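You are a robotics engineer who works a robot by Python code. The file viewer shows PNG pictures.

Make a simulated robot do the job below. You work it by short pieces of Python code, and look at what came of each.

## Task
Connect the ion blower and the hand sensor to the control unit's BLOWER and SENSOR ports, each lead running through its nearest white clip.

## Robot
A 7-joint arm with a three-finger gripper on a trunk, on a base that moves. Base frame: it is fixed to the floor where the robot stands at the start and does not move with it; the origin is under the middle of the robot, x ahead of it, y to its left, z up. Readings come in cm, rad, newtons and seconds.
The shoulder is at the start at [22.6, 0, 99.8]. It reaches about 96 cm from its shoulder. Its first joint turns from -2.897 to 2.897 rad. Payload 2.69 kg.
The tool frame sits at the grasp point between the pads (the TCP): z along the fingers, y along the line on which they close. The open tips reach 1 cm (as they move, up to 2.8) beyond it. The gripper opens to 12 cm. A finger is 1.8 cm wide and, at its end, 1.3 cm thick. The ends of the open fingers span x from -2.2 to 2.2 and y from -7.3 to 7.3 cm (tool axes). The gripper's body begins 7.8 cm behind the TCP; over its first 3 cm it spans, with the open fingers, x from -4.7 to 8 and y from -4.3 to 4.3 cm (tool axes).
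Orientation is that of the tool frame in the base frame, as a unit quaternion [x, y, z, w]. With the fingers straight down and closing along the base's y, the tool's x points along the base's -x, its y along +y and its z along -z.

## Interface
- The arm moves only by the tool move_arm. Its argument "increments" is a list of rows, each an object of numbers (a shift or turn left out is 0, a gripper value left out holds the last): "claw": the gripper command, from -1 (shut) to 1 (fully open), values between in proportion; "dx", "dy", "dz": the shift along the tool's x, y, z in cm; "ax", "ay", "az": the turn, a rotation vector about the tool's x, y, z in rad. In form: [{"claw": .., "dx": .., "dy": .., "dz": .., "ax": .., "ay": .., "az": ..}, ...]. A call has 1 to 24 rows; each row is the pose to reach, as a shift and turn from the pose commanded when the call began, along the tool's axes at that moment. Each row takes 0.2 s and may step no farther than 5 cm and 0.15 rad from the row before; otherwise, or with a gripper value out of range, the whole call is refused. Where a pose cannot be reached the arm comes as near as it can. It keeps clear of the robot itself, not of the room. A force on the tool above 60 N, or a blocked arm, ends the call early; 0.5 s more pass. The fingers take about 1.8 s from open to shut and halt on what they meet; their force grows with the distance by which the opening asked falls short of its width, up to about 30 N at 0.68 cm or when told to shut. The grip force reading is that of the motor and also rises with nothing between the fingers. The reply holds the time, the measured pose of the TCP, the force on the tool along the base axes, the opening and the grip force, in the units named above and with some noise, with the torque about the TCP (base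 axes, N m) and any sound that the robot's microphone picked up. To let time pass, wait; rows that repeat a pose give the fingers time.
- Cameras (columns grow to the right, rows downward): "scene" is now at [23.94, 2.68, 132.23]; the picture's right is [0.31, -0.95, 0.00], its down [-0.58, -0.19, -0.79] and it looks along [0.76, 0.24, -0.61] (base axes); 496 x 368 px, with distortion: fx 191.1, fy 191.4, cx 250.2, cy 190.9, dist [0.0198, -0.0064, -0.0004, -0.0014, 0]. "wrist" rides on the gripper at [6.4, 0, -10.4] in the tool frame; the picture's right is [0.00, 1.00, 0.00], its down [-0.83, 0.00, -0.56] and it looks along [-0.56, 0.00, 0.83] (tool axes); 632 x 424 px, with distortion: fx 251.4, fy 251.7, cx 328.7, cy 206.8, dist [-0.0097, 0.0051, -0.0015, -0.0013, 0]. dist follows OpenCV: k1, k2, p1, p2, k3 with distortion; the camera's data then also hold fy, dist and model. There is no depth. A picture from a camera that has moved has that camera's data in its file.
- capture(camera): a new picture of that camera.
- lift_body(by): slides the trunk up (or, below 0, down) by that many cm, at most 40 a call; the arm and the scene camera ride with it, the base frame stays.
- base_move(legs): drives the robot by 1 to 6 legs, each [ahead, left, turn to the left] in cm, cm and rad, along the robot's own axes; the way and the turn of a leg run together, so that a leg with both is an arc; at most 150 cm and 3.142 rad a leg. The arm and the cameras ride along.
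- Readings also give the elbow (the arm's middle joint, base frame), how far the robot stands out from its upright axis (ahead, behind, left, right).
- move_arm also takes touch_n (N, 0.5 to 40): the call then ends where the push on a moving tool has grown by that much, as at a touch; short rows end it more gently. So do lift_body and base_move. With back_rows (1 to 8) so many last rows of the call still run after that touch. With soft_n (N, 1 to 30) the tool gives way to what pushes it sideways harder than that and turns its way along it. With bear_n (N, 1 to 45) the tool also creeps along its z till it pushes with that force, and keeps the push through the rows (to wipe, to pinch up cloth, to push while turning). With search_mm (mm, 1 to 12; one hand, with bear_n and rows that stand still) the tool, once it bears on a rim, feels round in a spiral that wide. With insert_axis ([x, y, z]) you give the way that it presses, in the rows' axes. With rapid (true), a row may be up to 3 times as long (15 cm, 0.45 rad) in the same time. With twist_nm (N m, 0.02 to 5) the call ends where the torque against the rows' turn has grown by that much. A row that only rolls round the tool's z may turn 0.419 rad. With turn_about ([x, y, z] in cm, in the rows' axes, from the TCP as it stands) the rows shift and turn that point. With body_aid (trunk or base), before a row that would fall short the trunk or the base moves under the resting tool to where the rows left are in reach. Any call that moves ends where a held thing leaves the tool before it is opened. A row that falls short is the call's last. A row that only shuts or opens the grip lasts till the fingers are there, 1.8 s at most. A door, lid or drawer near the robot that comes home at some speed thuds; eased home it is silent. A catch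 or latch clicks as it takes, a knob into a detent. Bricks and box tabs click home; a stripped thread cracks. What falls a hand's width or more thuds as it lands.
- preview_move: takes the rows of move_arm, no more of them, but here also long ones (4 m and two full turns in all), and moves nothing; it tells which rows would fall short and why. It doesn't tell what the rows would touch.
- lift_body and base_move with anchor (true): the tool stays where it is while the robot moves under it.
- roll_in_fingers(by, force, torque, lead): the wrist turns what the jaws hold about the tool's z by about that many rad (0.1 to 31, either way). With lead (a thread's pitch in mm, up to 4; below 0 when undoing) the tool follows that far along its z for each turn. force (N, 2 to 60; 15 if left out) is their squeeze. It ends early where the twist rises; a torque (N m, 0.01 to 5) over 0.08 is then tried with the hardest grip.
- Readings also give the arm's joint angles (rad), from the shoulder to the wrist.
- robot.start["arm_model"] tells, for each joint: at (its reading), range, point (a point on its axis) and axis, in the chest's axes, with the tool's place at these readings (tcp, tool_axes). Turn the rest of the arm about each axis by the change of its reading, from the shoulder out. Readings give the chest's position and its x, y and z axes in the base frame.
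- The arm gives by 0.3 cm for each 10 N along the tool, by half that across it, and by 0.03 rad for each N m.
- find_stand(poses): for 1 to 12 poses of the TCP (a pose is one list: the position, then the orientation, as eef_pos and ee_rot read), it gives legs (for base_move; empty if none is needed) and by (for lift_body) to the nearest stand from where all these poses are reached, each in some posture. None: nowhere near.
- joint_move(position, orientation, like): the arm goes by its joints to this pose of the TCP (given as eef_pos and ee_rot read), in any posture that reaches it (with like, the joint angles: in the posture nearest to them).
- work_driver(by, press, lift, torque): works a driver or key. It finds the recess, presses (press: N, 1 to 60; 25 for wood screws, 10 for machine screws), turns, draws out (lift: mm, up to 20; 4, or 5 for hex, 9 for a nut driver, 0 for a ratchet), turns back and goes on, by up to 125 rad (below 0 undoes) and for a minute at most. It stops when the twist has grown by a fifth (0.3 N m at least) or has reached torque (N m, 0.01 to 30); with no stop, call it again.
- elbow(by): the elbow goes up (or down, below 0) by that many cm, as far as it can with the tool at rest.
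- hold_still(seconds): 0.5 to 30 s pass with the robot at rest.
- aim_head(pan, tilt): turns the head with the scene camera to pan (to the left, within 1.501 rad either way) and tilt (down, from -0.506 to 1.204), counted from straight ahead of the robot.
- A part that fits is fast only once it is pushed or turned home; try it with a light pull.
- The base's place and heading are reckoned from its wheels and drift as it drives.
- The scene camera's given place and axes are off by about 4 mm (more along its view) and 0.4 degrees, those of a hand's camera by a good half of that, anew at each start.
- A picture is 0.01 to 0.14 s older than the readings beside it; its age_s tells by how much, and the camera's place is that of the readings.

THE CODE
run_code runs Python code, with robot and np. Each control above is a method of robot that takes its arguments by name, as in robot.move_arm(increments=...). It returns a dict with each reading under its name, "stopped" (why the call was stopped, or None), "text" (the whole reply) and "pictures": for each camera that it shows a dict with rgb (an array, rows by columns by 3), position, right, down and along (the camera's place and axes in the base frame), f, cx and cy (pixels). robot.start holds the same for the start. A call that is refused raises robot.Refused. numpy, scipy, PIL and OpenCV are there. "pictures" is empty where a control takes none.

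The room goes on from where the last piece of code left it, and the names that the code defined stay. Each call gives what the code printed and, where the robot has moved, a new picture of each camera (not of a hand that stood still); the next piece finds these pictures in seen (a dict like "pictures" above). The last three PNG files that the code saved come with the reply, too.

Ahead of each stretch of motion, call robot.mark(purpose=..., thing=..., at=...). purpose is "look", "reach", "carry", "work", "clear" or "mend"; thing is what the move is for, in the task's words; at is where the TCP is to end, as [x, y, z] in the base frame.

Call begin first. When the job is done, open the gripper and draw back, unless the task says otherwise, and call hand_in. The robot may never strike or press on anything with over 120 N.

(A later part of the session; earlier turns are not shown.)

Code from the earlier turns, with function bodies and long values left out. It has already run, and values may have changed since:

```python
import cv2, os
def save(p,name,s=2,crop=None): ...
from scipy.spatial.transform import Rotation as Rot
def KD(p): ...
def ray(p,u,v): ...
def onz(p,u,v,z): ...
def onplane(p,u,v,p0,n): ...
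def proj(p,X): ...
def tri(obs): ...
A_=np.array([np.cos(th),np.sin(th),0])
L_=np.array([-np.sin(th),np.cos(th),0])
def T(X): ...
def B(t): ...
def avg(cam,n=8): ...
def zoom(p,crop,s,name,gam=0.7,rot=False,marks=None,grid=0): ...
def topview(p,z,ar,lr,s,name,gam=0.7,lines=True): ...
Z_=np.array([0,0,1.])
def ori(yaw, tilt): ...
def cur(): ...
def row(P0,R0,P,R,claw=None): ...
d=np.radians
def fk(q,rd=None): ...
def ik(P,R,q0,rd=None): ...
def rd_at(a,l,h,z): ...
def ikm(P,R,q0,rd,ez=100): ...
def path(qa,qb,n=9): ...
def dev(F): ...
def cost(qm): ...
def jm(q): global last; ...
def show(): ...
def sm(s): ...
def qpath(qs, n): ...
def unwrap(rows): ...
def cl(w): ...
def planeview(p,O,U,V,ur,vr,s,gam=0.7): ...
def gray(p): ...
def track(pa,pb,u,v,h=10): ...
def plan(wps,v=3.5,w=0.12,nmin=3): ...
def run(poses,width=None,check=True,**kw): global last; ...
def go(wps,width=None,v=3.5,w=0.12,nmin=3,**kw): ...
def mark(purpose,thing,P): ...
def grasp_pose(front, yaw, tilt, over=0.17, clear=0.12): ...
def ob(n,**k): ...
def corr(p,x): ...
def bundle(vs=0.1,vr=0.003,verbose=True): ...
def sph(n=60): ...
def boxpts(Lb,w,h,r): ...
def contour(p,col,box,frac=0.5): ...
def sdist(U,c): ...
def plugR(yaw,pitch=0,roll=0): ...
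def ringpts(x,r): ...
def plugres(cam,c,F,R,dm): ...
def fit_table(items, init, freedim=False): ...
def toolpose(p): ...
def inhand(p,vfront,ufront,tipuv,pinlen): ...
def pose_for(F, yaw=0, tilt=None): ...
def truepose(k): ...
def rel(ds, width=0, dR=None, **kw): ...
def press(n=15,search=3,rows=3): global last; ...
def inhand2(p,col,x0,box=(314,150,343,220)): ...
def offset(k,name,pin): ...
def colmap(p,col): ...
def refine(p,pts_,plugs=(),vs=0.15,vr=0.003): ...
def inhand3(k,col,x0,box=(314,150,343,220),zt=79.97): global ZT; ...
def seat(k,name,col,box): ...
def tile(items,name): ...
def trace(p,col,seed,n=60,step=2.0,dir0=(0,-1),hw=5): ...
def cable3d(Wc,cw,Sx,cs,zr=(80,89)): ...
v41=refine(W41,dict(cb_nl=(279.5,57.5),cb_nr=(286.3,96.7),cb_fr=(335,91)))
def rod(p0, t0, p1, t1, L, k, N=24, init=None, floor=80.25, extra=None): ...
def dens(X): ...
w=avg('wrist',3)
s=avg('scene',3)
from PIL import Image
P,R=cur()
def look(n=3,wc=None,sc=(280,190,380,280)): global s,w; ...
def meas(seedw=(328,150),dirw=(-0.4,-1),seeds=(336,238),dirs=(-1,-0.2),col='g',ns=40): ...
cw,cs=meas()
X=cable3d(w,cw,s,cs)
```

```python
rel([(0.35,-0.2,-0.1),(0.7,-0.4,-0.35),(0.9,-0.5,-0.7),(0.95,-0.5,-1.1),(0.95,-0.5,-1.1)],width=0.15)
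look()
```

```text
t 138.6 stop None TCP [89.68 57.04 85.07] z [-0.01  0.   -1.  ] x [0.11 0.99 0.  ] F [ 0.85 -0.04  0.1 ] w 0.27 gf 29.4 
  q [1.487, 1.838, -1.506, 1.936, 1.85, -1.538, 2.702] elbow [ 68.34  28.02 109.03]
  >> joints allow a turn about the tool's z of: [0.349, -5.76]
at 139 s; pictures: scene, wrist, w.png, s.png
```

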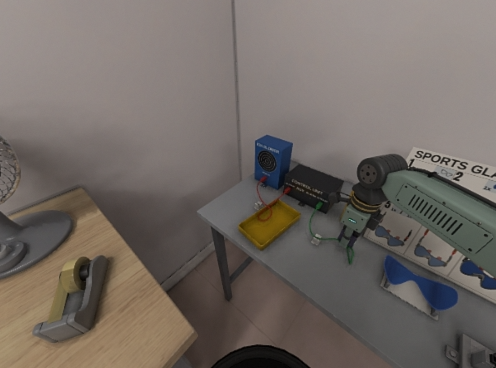

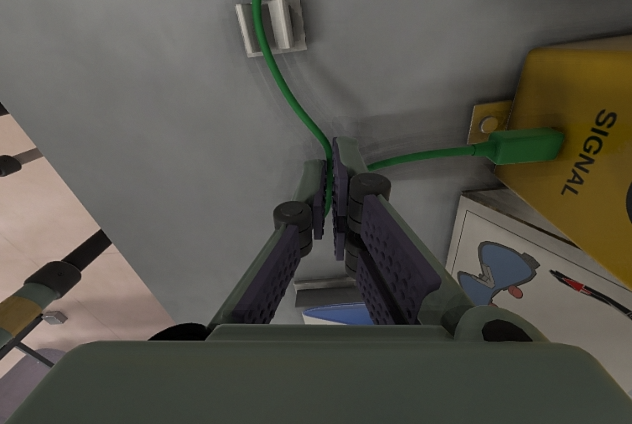

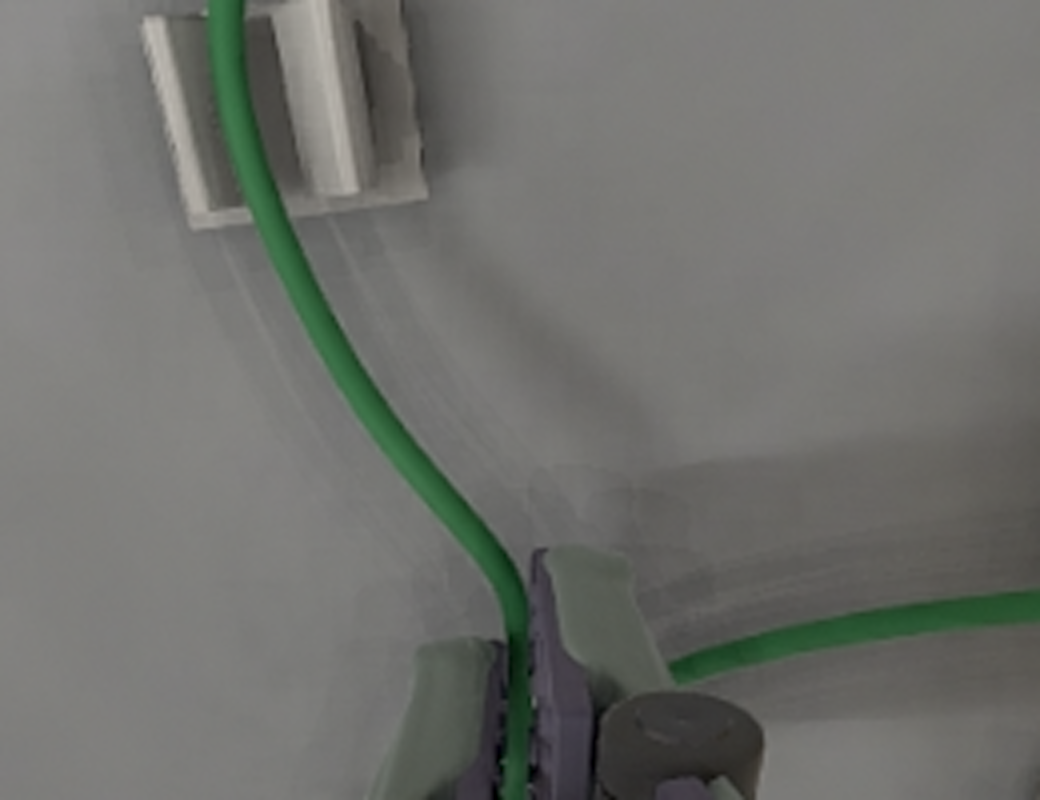

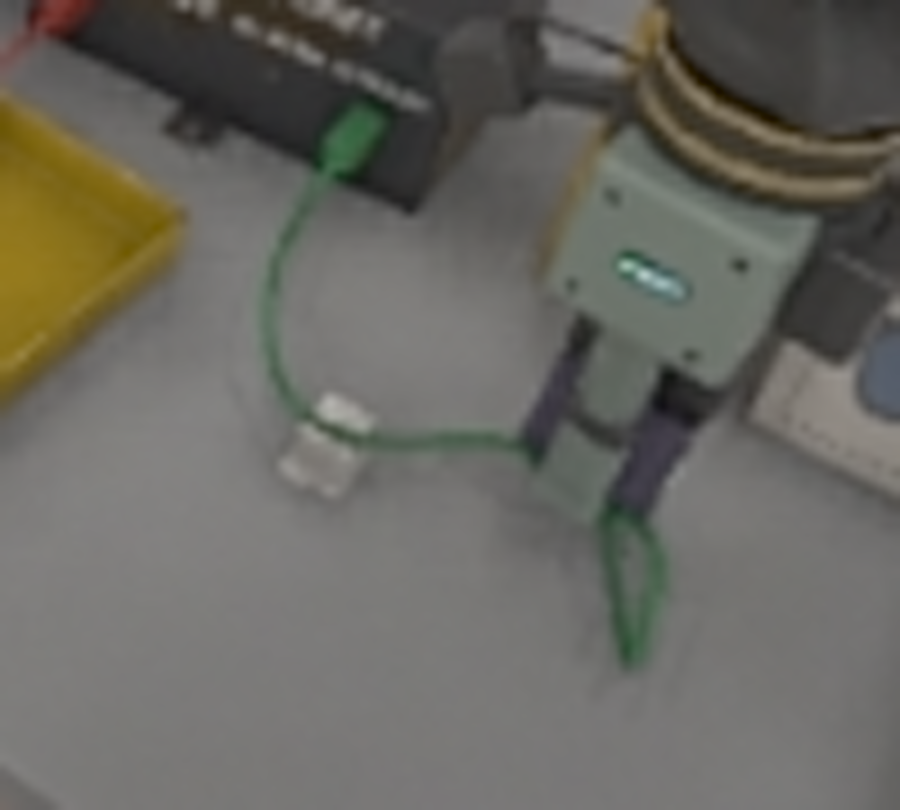

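```python
cw,cs=meas(seeds=(337,239))
X=cable3d(w,cw,s,cs); print(X[::5]); print(X[-1])
for uv,z in [((200+426/4,197/4),80.15),((200+192/4,230/4),80.15),((200+245/4,206/4),81.25),((200+312/4,195/4),81.25),((200+272/4,13/4),81.25),((200+146/4,18/4),81.85),((200+195/4,210/4),81.85),((200+356/4,192/4),81.85)]:
    print(T(onz(w,uv[0]-0.5+0.125,uv[1]-0.5+0.125,z)))
for z in (81.4,):
    print(np.array([T(onz(w,u,v,z)) for u,v in cw[-30::3]]))
```

```text
[[89.77 58.6  83.09  1.71]
 [89.59 59.02 82.86  0.02]
 [89.35 59.53 83.09  0.04]
 [89.08 59.93 83.09  0.04]
 [88.82 60.31 83.05  0.07]
 [88.56 60.67 82.94  0.03]
 [88.32 61.02 82.79  0.02]
 [88.1  61.38 82.56  0.02]
 [87.9  61.75 82.37  0.06]
 [87.73 62.12 82.22  0.04]
 [87.58 62.5  82.11  0.07]
 [87.45 62.88 82.    0.03]
 [87.35 63.25 81.92  0.04]
 [87.27 63.62 81.85  0.03]
 [87.23 63.98 81.77  0.06]
 [87.21 64.34 81.69  0.04]
 [87.24 64.69 81.66  0.04]]
[87.29 64.96 81.58  0.05]
[89.09 63.02 80.15]
[85.97 62.97 80.15]
[87.   63.17 81.25]
[87.83 63.2  81.25]
[87.76 64.92 81.25]
[86.53 64.95 81.85]
[86.56 63.2  81.85]
[88.45 63.19 81.85]
[[87.32 62.86 81.4 ]
 [87.26 63.09 81.4 ]
 [87.21 63.32 81.4 ]
 [87.18 63.55 81.4 ]
 [87.15 63.78 81.4 ]
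 [87.14 64.   81.4 ]
 [87.14 64.22 81.4 ]
 [87.14 64.44 81.4 ]
 [87.17 64.65 81.4 ]
 [87.21 64.85 81.4 ]]
at 139 s; pictures: none, as the robot has not moved
```

```python
rel([(0.15,-0.05,-0.4),(0.25,-0.1,-0.9),(0.25,-0.15,-1.4),(0.15,-0.15,-1.8),(0.1,-0.15,-1.95),(0.1,-0.15,-1.95)],width=0.15,touch_n=8)
look()
```

```text
t 139.9 stop None TCP [89.92 56.92 83.25] z [-0.01  0.   -1.  ] x [0.11 0.99 0.  ] F [0.92 0.4  1.4 ] w 0.27 gf 29.8 
  q [1.485, 1.813, -1.536, 1.944, 1.813, -1.518, 2.704] elbow [ 68.67  27.86 108.08]
  >> joints allow a turn about the tool's z of: [0.349, -5.76]
at 140 s; pictures: scene, wrist, w.png, s.png
```

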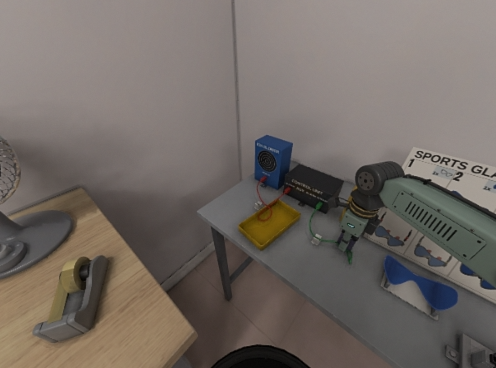

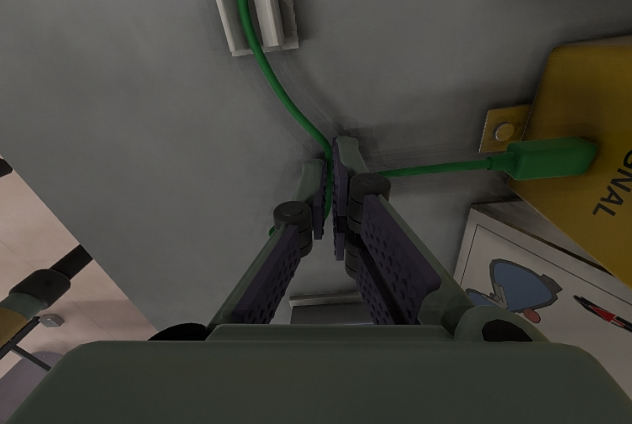

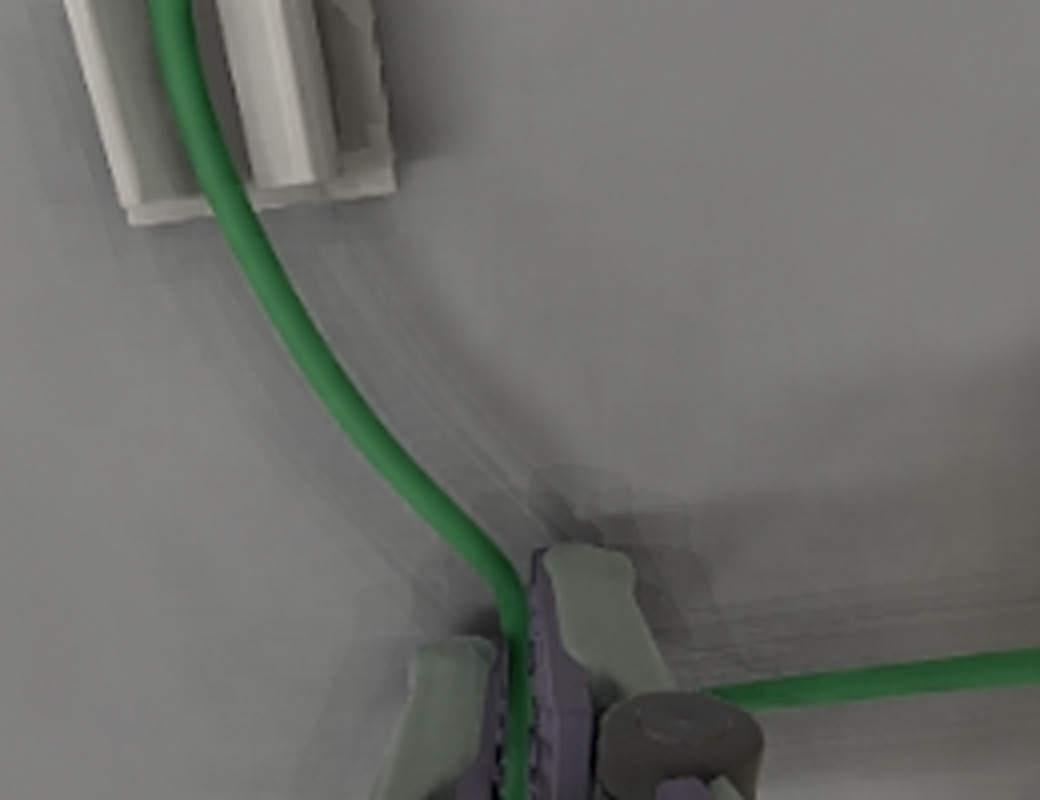

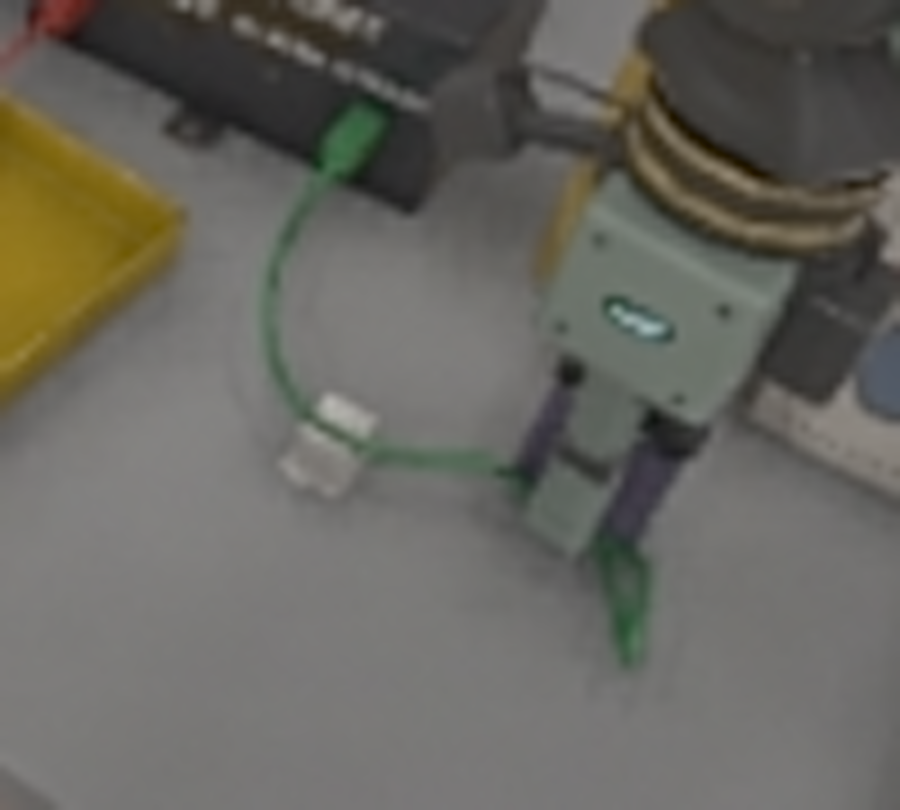

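```python
w=avg('wrist',8); s=avg('scene',8)
cw,cs=meas(seeds=(335,241.5))
X=cable3d(w,cw,s,cs); print(X[::5]); print(X[-1])
for uv,z in [((200+395/4,189/4),80.15),((200+130/4,224/4),80.15),((200+205/4,195/4),81.25),((200+255/4,187/4),81.25),((200+217/4,2/4),81.25),((200+128/4,205/4),81.85),((200+315/4,181/4),81.85)]:
    print(T(onz(w,uv[0]-0.5+0.125,uv[1]-0.5+0.125,z)))
for z in (81.4,):
    print(np.array([T(onz(w,u,v,z)) for u,v in cw[-30::3]]))
zoom(w,(205,0,315,80),10,'w.png'); zoom(s,(300,225,335,255),26,'s.png')
```

```text
[[90.04 58.66 81.81  2.55]
 [89.83 59.04 81.58  0.85]
 [89.55 59.45 81.62  0.05]
 [89.27 59.84 81.69  0.02]
 [89.   60.21 81.73  0.02]
 [88.74 60.56 81.69  0.03]
 [88.51 60.92 81.66  0.07]
 [88.29 61.26 81.54  0.04]
 [88.11 61.62 81.51  0.05]
 [87.95 61.97 81.47  0.01]
 [87.81 62.32 81.47  0.05]
 [87.69 62.67 81.47  0.08]
 [87.57 63.   81.43  0.06]
 [87.49 63.33 81.47  0.05]
 [87.44 63.65 81.47  0.03]
 [87.39 63.97 81.47  0.06]
 [87.38 64.27 81.47  0.05]
 [87.4  64.57 81.51  0.05]]
[87.4  64.69 81.47  0.05]
[89.17 63.04 80.15]
[86.06 63.02 80.15]
[87.3  63.21 81.25]
[87.84 63.22 81.25]
[87.85 64.73 81.25]
[86.67 63.2  81.85]
[88.58 63.21 81.85]
[[87.6  62.86 81.4 ]
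 [87.55 63.07 81.4 ]
 [87.49 63.26 81.4 ]
 [87.45 63.46 81.4 ]
 [87.42 63.65 81.4 ]
 [87.39 63.84 81.4 ]
 [87.37 64.03 81.4 ]
 [87.36 64.22 81.4 ]
 [87.36 64.4  81.4 ]
 [87.37 64.58 81.4 ]]
at 140 s; pictures: w.png, s.png
```

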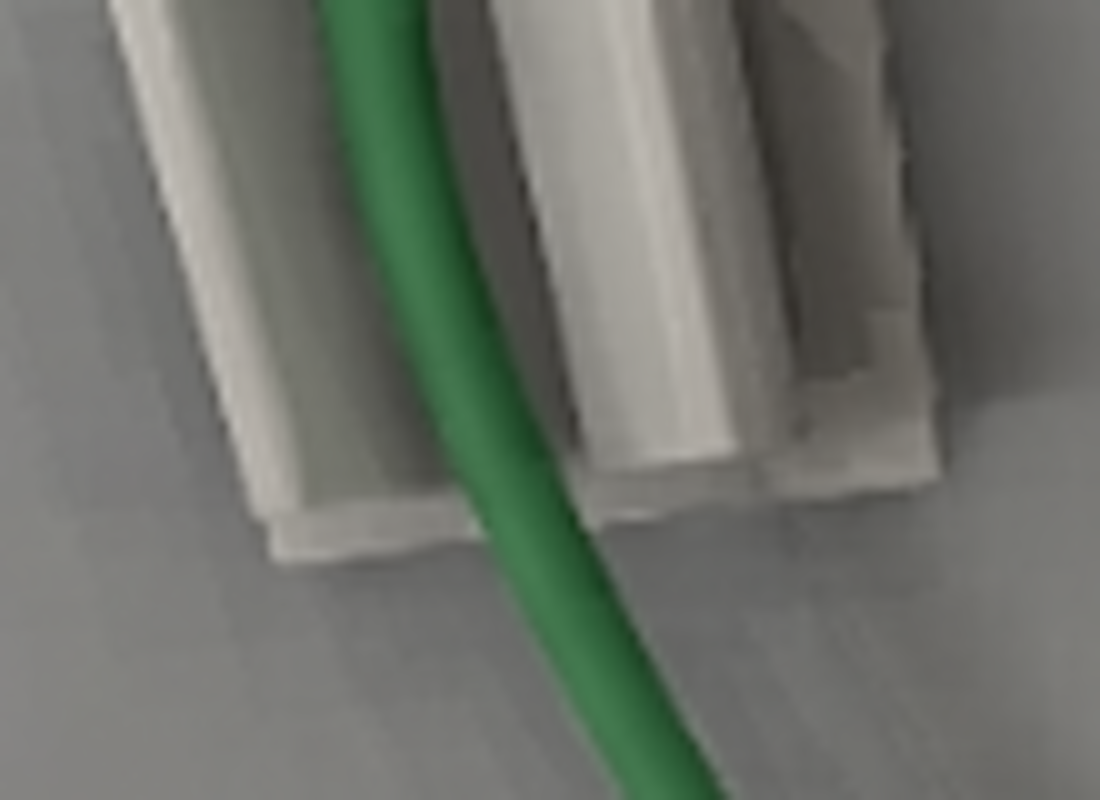

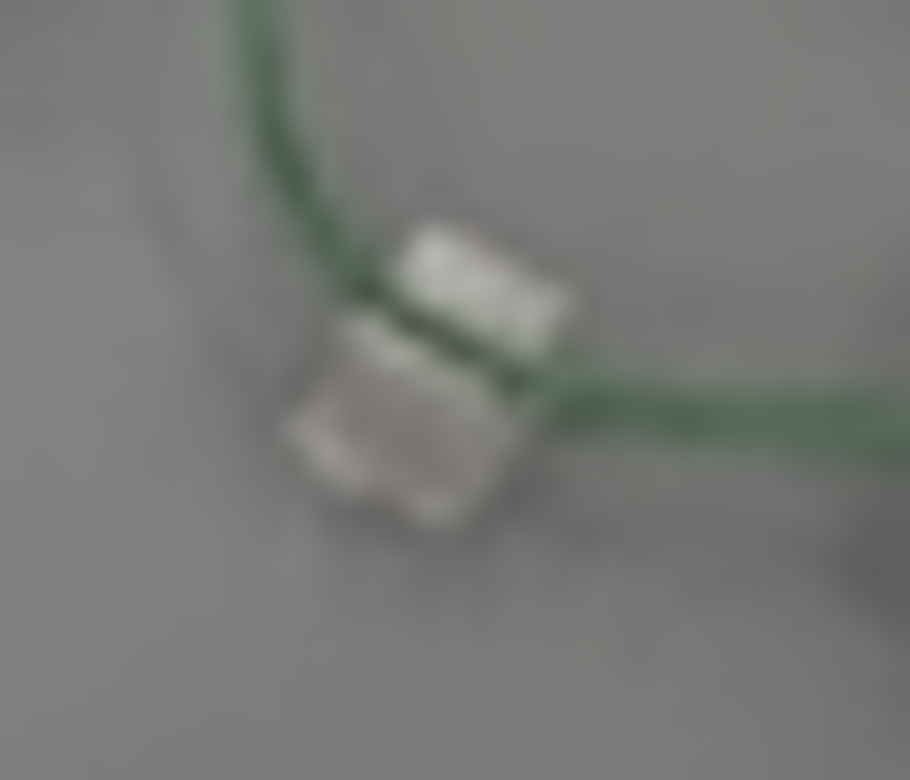

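```python
rel([(0.1,-0.2,-0.1),(0.2,-0.4,-0.2),(0.3,-0.6,-0.25),(0.35,-0.75,-0.25),(0.35,-0.75,-0.25)],width=0.15,touch_n=6)
w=avg('wrist',4); s=avg('scene',6)
zoom(w,(185,0,345,160),6,'w.png'); zoom(s,(300,215,350,255),20,'s.png')
```

```text
t 141.1 stop None TCP [90.35 56.21 83.06] z [-0.01  0.   -1.  ] x [ 0.11  0.99 -0.  ] F [1.05 0.65 2.7 ] w 0.27 gf 29.6 
  q [1.496, 1.806, -1.539, 1.934, 1.808, -1.518, 2.683] elbow [ 68.2   27.57 107.79]
  >> joints allow a turn about the tool's z of: [0.349, -5.585]
at 141 s; pictures: scene, wrist, w.png, s.png
```

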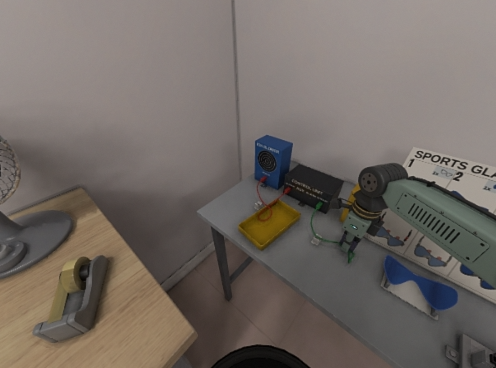

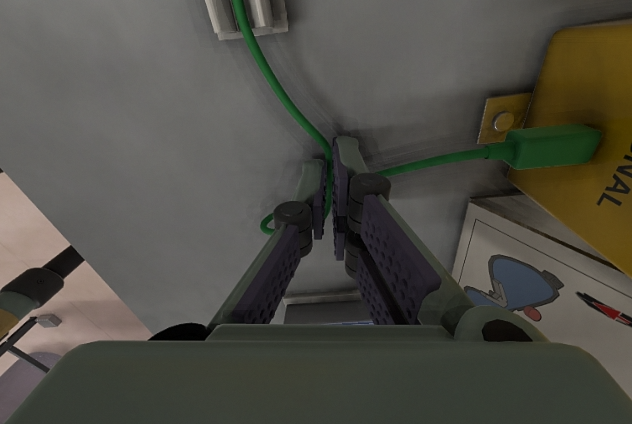

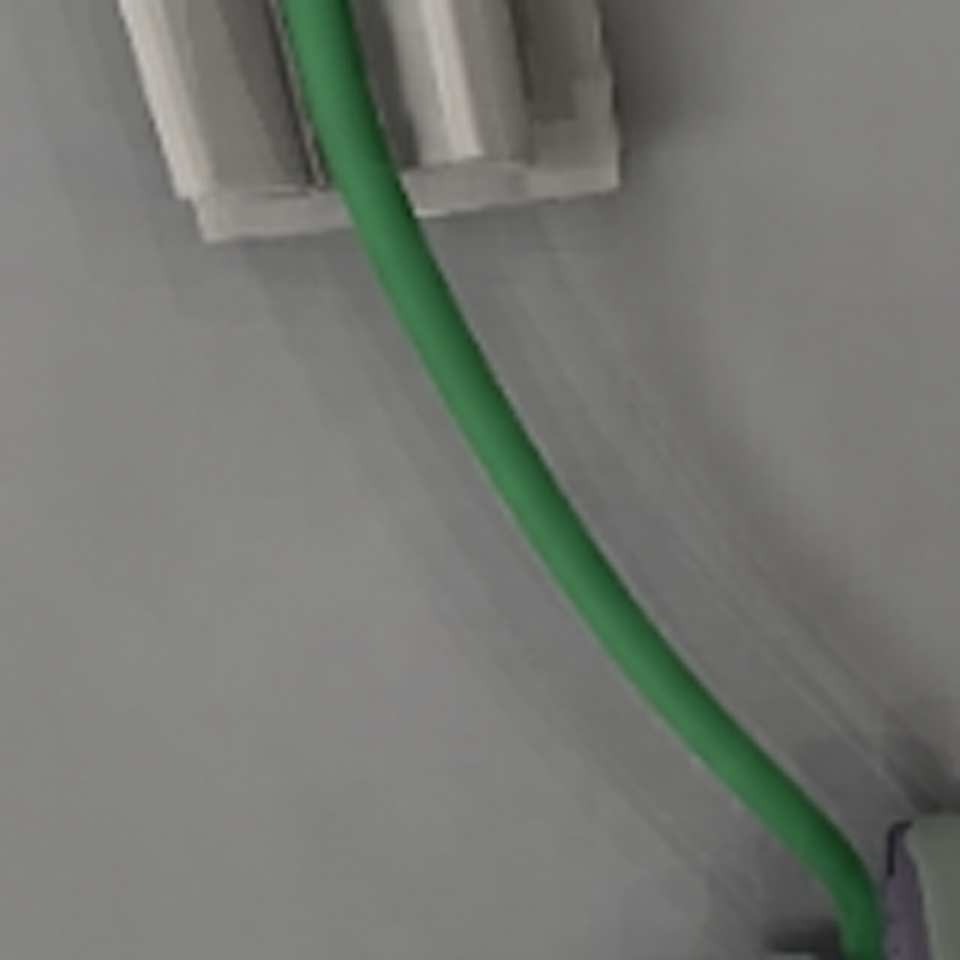

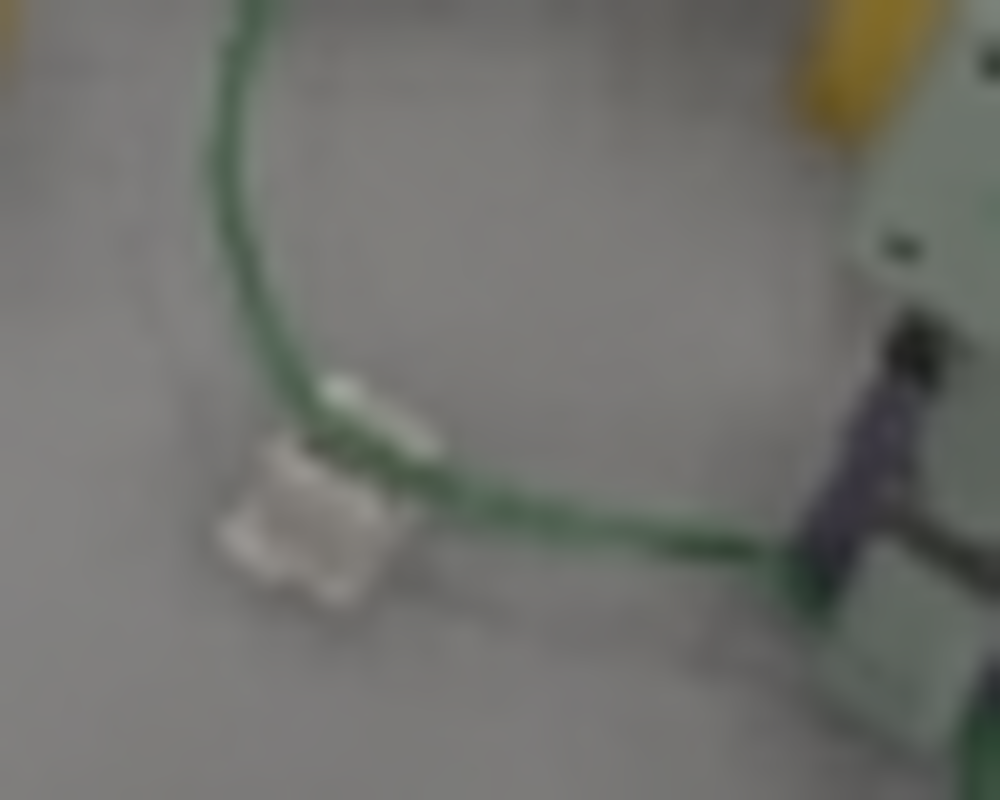

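```python
cw,cs=meas(seeds=(336,242.3))
X=cable3d(w,cw,s,cs); print(X[::5]); print(X[-1])
for uv,z in [((185+618/6,186/6),80.15),((185+205/6,242/6),80.15),((185+320/6,186/6),81.25),((185+178/6,195/6),81.85),((185+480/6,156/6),81.85)]:
    print(T(onz(w,uv[0]-0.5+0.08,uv[1]-0.5+0.08,z)))
# width of the cable -> depth
def widths(p,cw,col='g'):
    m=colmap(p['rgb'],col).astype(np.float32) if False else None
    im=p['rgb'].astype(np.float32); g=im[...,1]-0.5*(im[...,0]+im[...,2])
    out=[]
    for i in range(2,len(cw)-2,5):
        t=cw[i+2]-cw[i-2]; t/=np.linalg.norm(t); nn=np.array([-t[1],t[0]])
        ss=np.linspace(-12,12,97); Q=(cw[i]+ss[:,None]*nn).astype(np.float32)
        v=cv2.remap(g,Q[:,0][None],Q[:,1][None],cv2.INTER_LINEAR)[0]
        out.append((cw[i][0],cw[i][1],(v>0.5*v.max()).sum()*0.25))
    return np.array(out)
print(widths(w,cw))
cs2=np.array(trace(s,'g',(336,242.3),n=70,step=1.0,dir0=(-1,-0.2),hw=2.5)); print(cs2[::4])
```

```text
[[90.27 58.07 81.96  3.86]
 [90.05 58.44 81.77  2.2 ]
 [89.76 58.79 81.69  0.61]
 [89.49 59.17 81.77  0.07]
 [89.23 59.54 81.81  0.03]
 [88.99 59.88 81.77  0.05]
 [88.77 60.23 81.73  0.04]
 [88.57 60.58 81.69  0.05]
 [88.39 60.92 81.66  0.04]
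 [88.23 61.26 81.66  0.04]
 [88.09 61.6  81.66  0.03]
 [87.96 61.93 81.66  0.06]
 [87.86 62.25 81.69  0.05]
 [87.76 62.56 81.69  0.03]
 [87.68 62.87 81.73  0.01]
 [87.63 63.16 81.77  0.06]
 [87.59 63.45 81.77  0.06]
 [87.59 63.73 81.81  0.08]]
[87.59 63.9  81.81  0.02]
[89.04 62.94 80.15]
[85.95 62.91 80.15]
[87.22 63.1  81.25]
[86.49 63.11 81.85]
[88.45 63.12 81.85]
[[325.33 146.76   6.75]
 [318.95 139.03   7.25]
 [312.02 131.82   7.75]
 [305.02 124.67   8.25]
 [298.26 117.3    8.25]
 [291.76 109.69   8.25]
 [285.62 101.8    8.25]
 [279.87  93.61   8.25]
 [274.39  85.24   8.5 ]
 [269.11  76.74   8.5 ]
 [263.96  68.17   8.75]
 [259.12  59.41   9.  ]
 [254.37  50.61   9.25]
 [250.01  41.6    9.25]
 [245.93  32.47   9.  ]
 [242.24  23.18   9.25]
 [239.19  13.65   9.25]]
[[336.1  241.81]
 [332.15 241.18]
 [328.17 240.79]
 [324.29 239.79]
 [320.57 238.32]
 [317.14 236.24]
 [314.22 233.49]
 [312.52 229.83]
 [311.28 226.02]
 [310.84 222.04]
 [311.44 218.07]
 [312.59 214.24]
 [314.4  210.67]
 [316.78 207.45]
 [319.11 204.19]
 [322.08 201.5 ]]
at 141 s; pictures: none, as the robot has not moved
```

```python
P,R=cur()
print(type(R))
Rm=R.as_matrix() if hasattr(R,'as_matrix') else R
TIPS=np.array([[x,y,2.78] for x in(-2.2,2.2) for y in (0.13,1.43)]+[[x,y,2.78] for x in(-.9,.9) for y in (-0.13,-1.43)])
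CL=np.array([0.6,0,2.2])
def lean(Rm,pitch,roll): # pitch>0: tool +x goes down ; roll>0: tool -y goes down
    return Rm@Rot.from_rotvec([-d(roll),-d(pitch),0]).as_matrix()
R1=lean(Rm,18,16); print(T(R1[:,0]),T(R1[:,1]),T(R1[:,2]))
C0=T(P+Rm@CL); print('clamp now',C0,'lowest',(P+TIPS@Rm.T)[:,2].min())
def pose_clamp(a,l,R1,zlow=80.25):
    Pn=B([a,l,0])-R1@CL; Pn[2]=zlow-(TIPS@R1.T)[:,2].min(); return Pn
for f in (0.33,0.66,1):
    Rf=lean(Rm,18*f,16*f); Pn=pose_clamp(C0[0]-0.15*f,C0[1]+0.25*f,Rf,80.28); print(T(Pn),T(Pn+Rf@CL))
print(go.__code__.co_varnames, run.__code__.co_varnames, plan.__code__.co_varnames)
```

```text
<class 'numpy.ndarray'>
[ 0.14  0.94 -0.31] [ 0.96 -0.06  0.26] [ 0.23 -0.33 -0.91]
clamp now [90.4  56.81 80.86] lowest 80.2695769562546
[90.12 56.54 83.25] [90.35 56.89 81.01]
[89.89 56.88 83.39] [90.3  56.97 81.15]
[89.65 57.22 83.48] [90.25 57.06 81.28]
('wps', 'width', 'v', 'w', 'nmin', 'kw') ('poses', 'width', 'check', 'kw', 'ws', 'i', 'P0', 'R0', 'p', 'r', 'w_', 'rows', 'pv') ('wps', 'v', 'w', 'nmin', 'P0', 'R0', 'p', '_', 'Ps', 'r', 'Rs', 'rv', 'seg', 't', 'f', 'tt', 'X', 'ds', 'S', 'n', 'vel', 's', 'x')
at 141 s; pictures: none, as the robot has not moved
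```

```python
poses=[]
for f in (0.08,0.25,0.45,0.65,0.82,0.95,1,1):
    Rf=lean(Rm,18*f,16*f); poses.append((pose_clamp(C0[0]-0.15*f,C0[1]+0.25*f,Rf,80.27),Rf))
mark('work','green lead (hand sensor) into its white clip',poses[-1][0])
run(poses,0.15,touch_n=8)
w=avg('wrist',4); s=avg('scene',6)
zoom(w,(215,0,375,160),6,'w.png'); zoom(s,(300,215,350,255),20,'s.png')
```

```text
t 143.0 stop None TCP [89.53 57.18 83.2 ] z [ 0.23 -0.33 -0.91] x [ 0.14  0.94 -0.31] F [-0.32  0.    0.9 ] w 0.27 gf 29.9 
  q [1.358, 1.922, -1.616, 2.11, 1.531, -1.623, 2.988] elbow [ 70.88  31.86 111.24]
  >> joints allow a turn about the tool's z of: [0.0, -5.934]
at 143 s; pictures: scene, wrist, w.png, s.png
```

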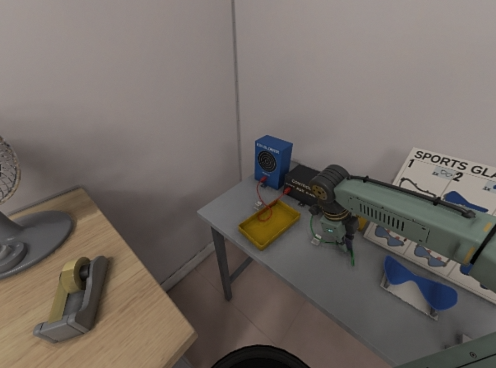

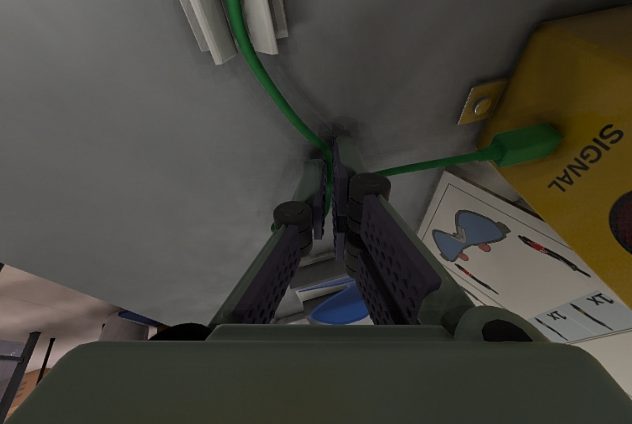

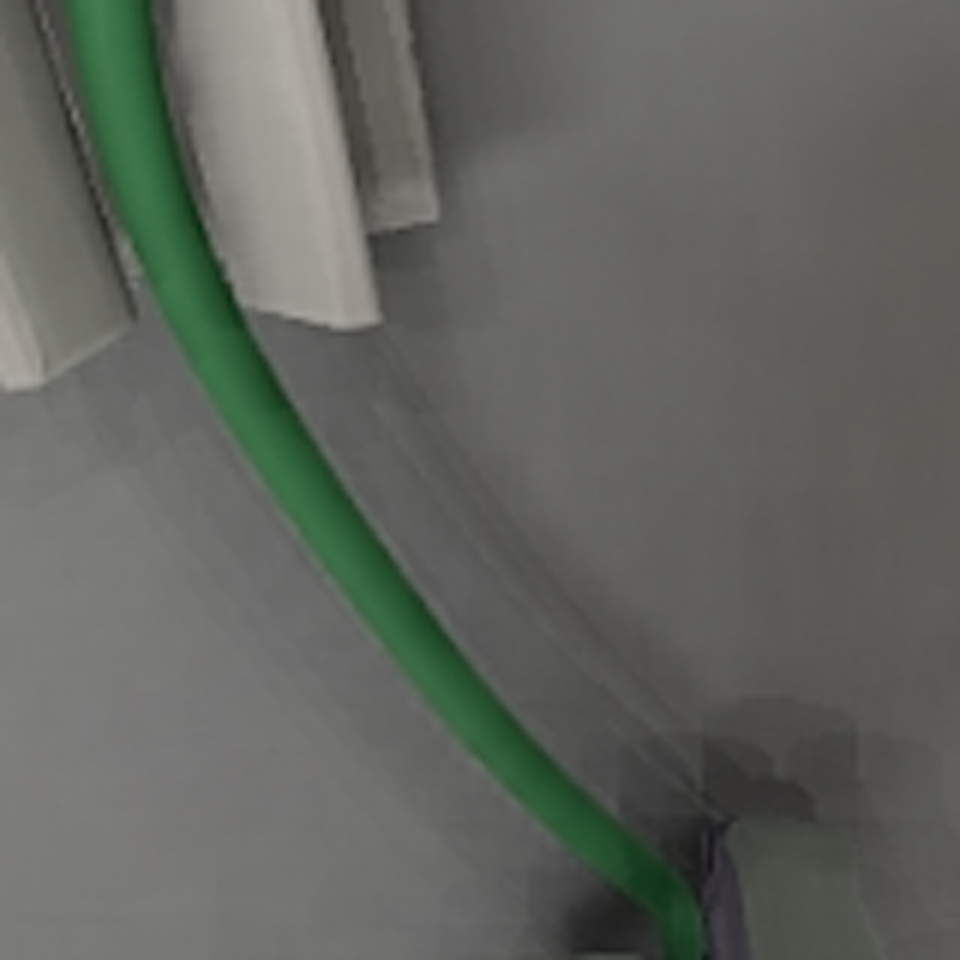

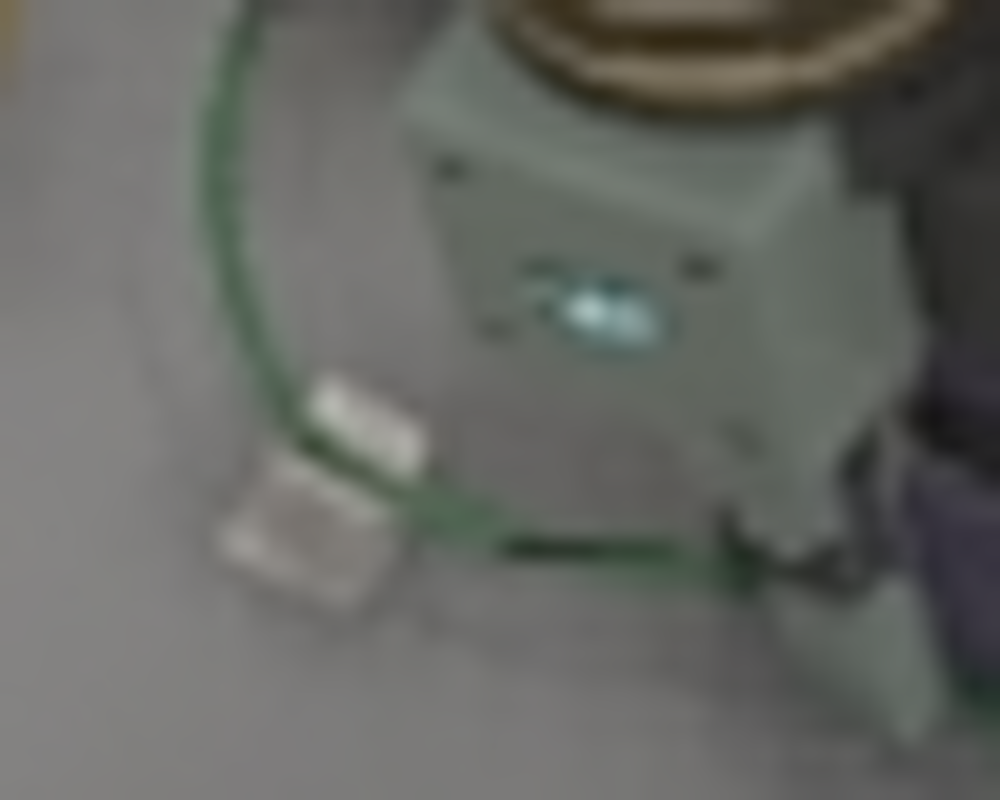

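```python
cw,cs=meas(seedw=(326,149),dirw=(-1,-1),seeds=(336,242.8))
X=cable3d(w,cw,s,cs); print(X[::5]); print(X[-1])
for uv,z in [((215+437/6,217/6),80.15),((215+135/6,318/6),81.25),((215+30/6,0/6),81.25),((215+243/6,305/6),81.25),((215+168/6,60/6),81.25),((215+380/6,320/6),81.85)]:
    print(T(onz(w,uv[0]-0.5+0.08,uv[1]-0.5+0.08,z)))
print(np.array([T(onz(w,u,v,81.3)) for u,v in cw[-36::3]]))
print(T(w['position']))
print(widths(w,cw))
```

```text
[[90.04 58.54 81.66  2.13]
 [89.76 58.73 81.32  0.56]
 [89.45 59.1  81.21  0.06]
 [89.16 59.55 81.21  0.05]
 [88.92 59.97 81.17  0.04]
 [88.71 60.32 81.05  0.05]
 [88.52 60.7  81.02  0.04]
 [88.35 61.14 81.09  0.06]
 [88.2  61.52 81.13  0.03]
 [88.05 61.86 81.13  0.03]
 [87.94 62.19 81.13  0.  ]
 [87.82 62.5  81.13  0.05]
 [87.75 62.82 81.17  0.03]
 [87.68 63.12 81.21  0.04]
 [87.65 63.41 81.24  0.05]
 [87.63 63.68 81.24  0.02]
 [87.64 63.93 81.24  0.05]
 [87.66 64.18 81.28  0.03]]
[87.68 64.37 81.28  0.04]
[89.26 62.93 80.15]
[87.39 63.06 81.25]
[87.37 64.46 81.25]
[87.98 63.03 81.25]
[87.93 64.16 81.25]
[88.68 63.07 81.85]
[[87.85 62.51 81.3 ]
 [87.79 62.7  81.3 ]
 [87.75 62.87 81.3 ]
 [87.71 63.04 81.3 ]
 [87.67 63.21 81.3 ]
 [87.66 63.38 81.3 ]
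 [87.64 63.54 81.3 ]
 [87.64 63.69 81.3 ]
 [87.64 63.85 81.3 ]
 [87.65 64.   81.3 ]
 [87.66 64.14 81.3 ]
 [87.67 64.28 81.3 ]]
[88.08 66.51 90.91]
[[322.86 146.49   8.  ]
 [314.93 140.38   8.  ]
 [307.37 133.84   8.25]
 [300.26 126.8    8.5 ]
 [293.59 119.35   8.75]
 [287.14 111.7    8.75]
 [281.   103.79   9.  ]
 [275.08  95.73   9.75]
 [269.17  87.66   9.75]
 [263.52  79.4    9.75]
 [258.    71.05  10.  ]
 [252.66  62.6   10.25]
 [247.9   53.79  10.25]
 [243.8   44.67  10.75]
 [240.08  35.38  11.25]
 [237.03  25.86  11.75]
 [234.63  16.15  12.  ]
 [232.45   6.39  12.25]]
at 143 s; pictures: none, as the robot has not moved
```

```python
P,R=cur(); Cn=T(P+R@CL); print(Cn,(P+TIPS@R.T)[:,2].min())
def about_clamp(da,dl,dz=0,yaw=0,pitch=0,roll=0,fs=(0.2,0.5,0.8,1,1),Pc=None,Rc=None):
    P,R=(Pc,Rc) if Pc is not None else cur()
    C=P+R@CL; out=[]
    for f in fs:
        Rf=Rot.from_rotvec([0,0,d(yaw)*f]).as_matrix()@lean(R,pitch*f,roll*f)
        out.append((C+f*(da*A_+dl*L_+dz*Z_)-Rf@CL,Rf))
    return out
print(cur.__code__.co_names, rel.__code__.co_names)
print(T(poses[-1][0]))
```

```text
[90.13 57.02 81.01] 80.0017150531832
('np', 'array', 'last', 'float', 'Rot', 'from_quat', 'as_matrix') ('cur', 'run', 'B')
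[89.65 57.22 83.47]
at 143 s; pictures: none, as the robot has not moved
```

```python
run(about_clamp(-0.05,0.5,0.05,yaw=1.5,fs=(0.15,0.35,0.55,0.75,0.9,1,1)),0.15,touch_n=6)
w=avg('wrist',4); s=avg('scene',6)
zoom(w,(215,0,375,160),6,'w.png'); zoom(s,(300,215,350,255),20,'s.png')
cw,cs=meas(seedw=(326,149),dirw=(-1,-1),seeds=(335,242.8))
X=cable3d(w,cw,s,cs); print(X[::6]); print(X[-1])
```

```text
t 144.6 stop None TCP [89.6  57.59 83.29] z [ 0.24 -0.33 -0.91] x [ 0.12  0.94 -0.31] F [-0.03  0.41  0.2 ] w 0.27 gf 29.8 
  q [1.349, 1.918, -1.613, 2.11, 1.527, -1.623, 2.974] elbow [ 71.04  31.77 111.38]
  >> joints allow a turn about the tool's z of: [0.0, -5.934]
[[89.88 58.94 81.43  1.16]
 [89.49 59.3  81.17  0.07]
 [89.1  59.82 81.13  0.06]
 [88.8  60.26 80.98  0.05]
 [88.55 60.71 80.83  0.06]
 [88.35 61.12 80.64  0.04]
 [88.18 61.54 80.49  0.05]
 [88.02 61.97 80.41  0.03]
 [87.87 62.42 80.41  0.05]
 [87.69 62.84 80.49  0.01]
 [87.61 63.22 80.41  0.06]
 [87.58 63.52 80.19  0.45]
 [87.56 63.83 80.    1.5 ]
 [87.56 64.18 80.    2.6 ]
 [87.56 64.51 80.    3.68]]
[87.57 64.67 80.    4.19]
at 145 s; pictures: scene, wrist, w.png, s.png
```

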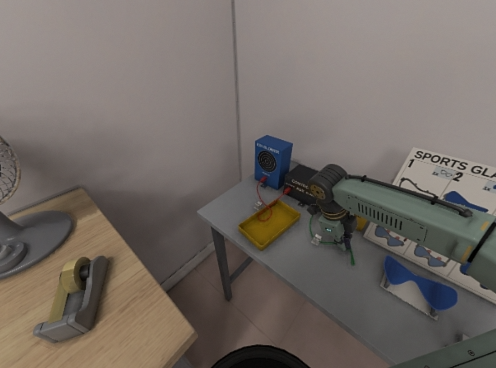

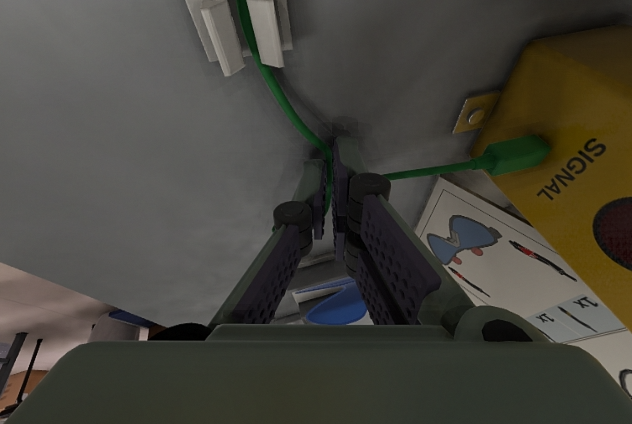

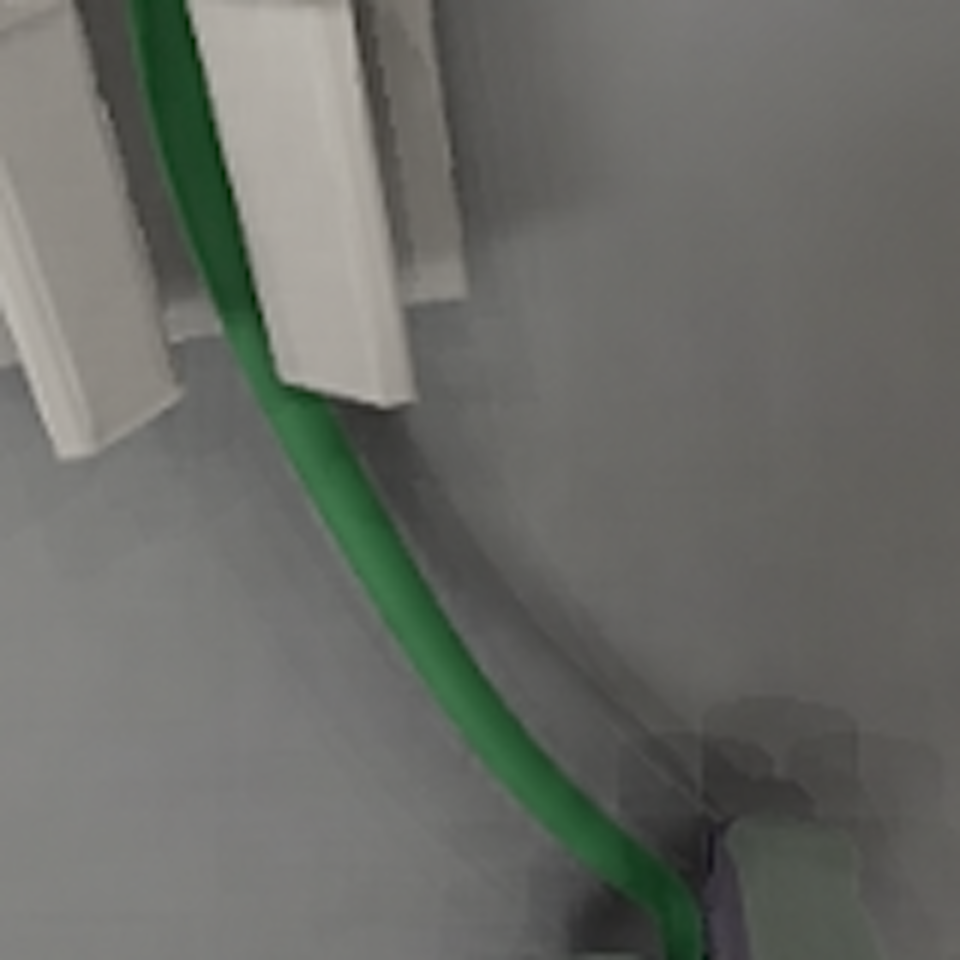

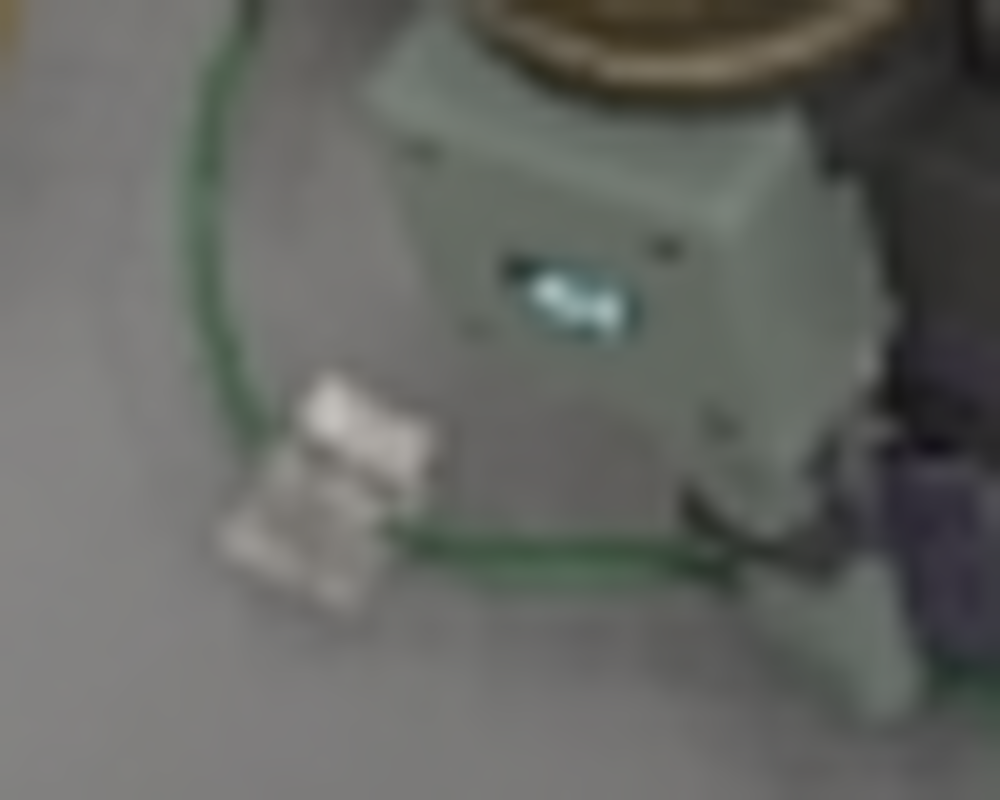

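```python
ps=about_clamp(-2.6,0.0,0.08,yaw=8,fs=(0.08,0.25,0.5,0.75,0.92,1,1))
mark('work','green lead (hand sensor) into its white clip',ps[-1][0])
run(ps,0.15,touch_n=6)
w=avg('wrist',4); s=avg('scene',6)
zoom(w,(200,0,480,280),4,'w.png'); zoom(s,(295,195,375,275),12,'s.png')
```

```text
t 146.4 stop None TCP [86.86 57.48 83.51] z [ 0.29 -0.29 -0.91] x [-0.02  0.95 -0.3 ] F [0.19 0.06 0.  ] w 0.27 gf 29.4 
  q [1.417, 1.868, -1.55, 2.241, 1.473, -1.642, 2.904] elbow [ 70.05  30.24 110.31]
  >> joints allow a turn about the tool's z of: [0.175, -5.76]
at 146 s; pictures: scene, wrist, w.png, s.png
```

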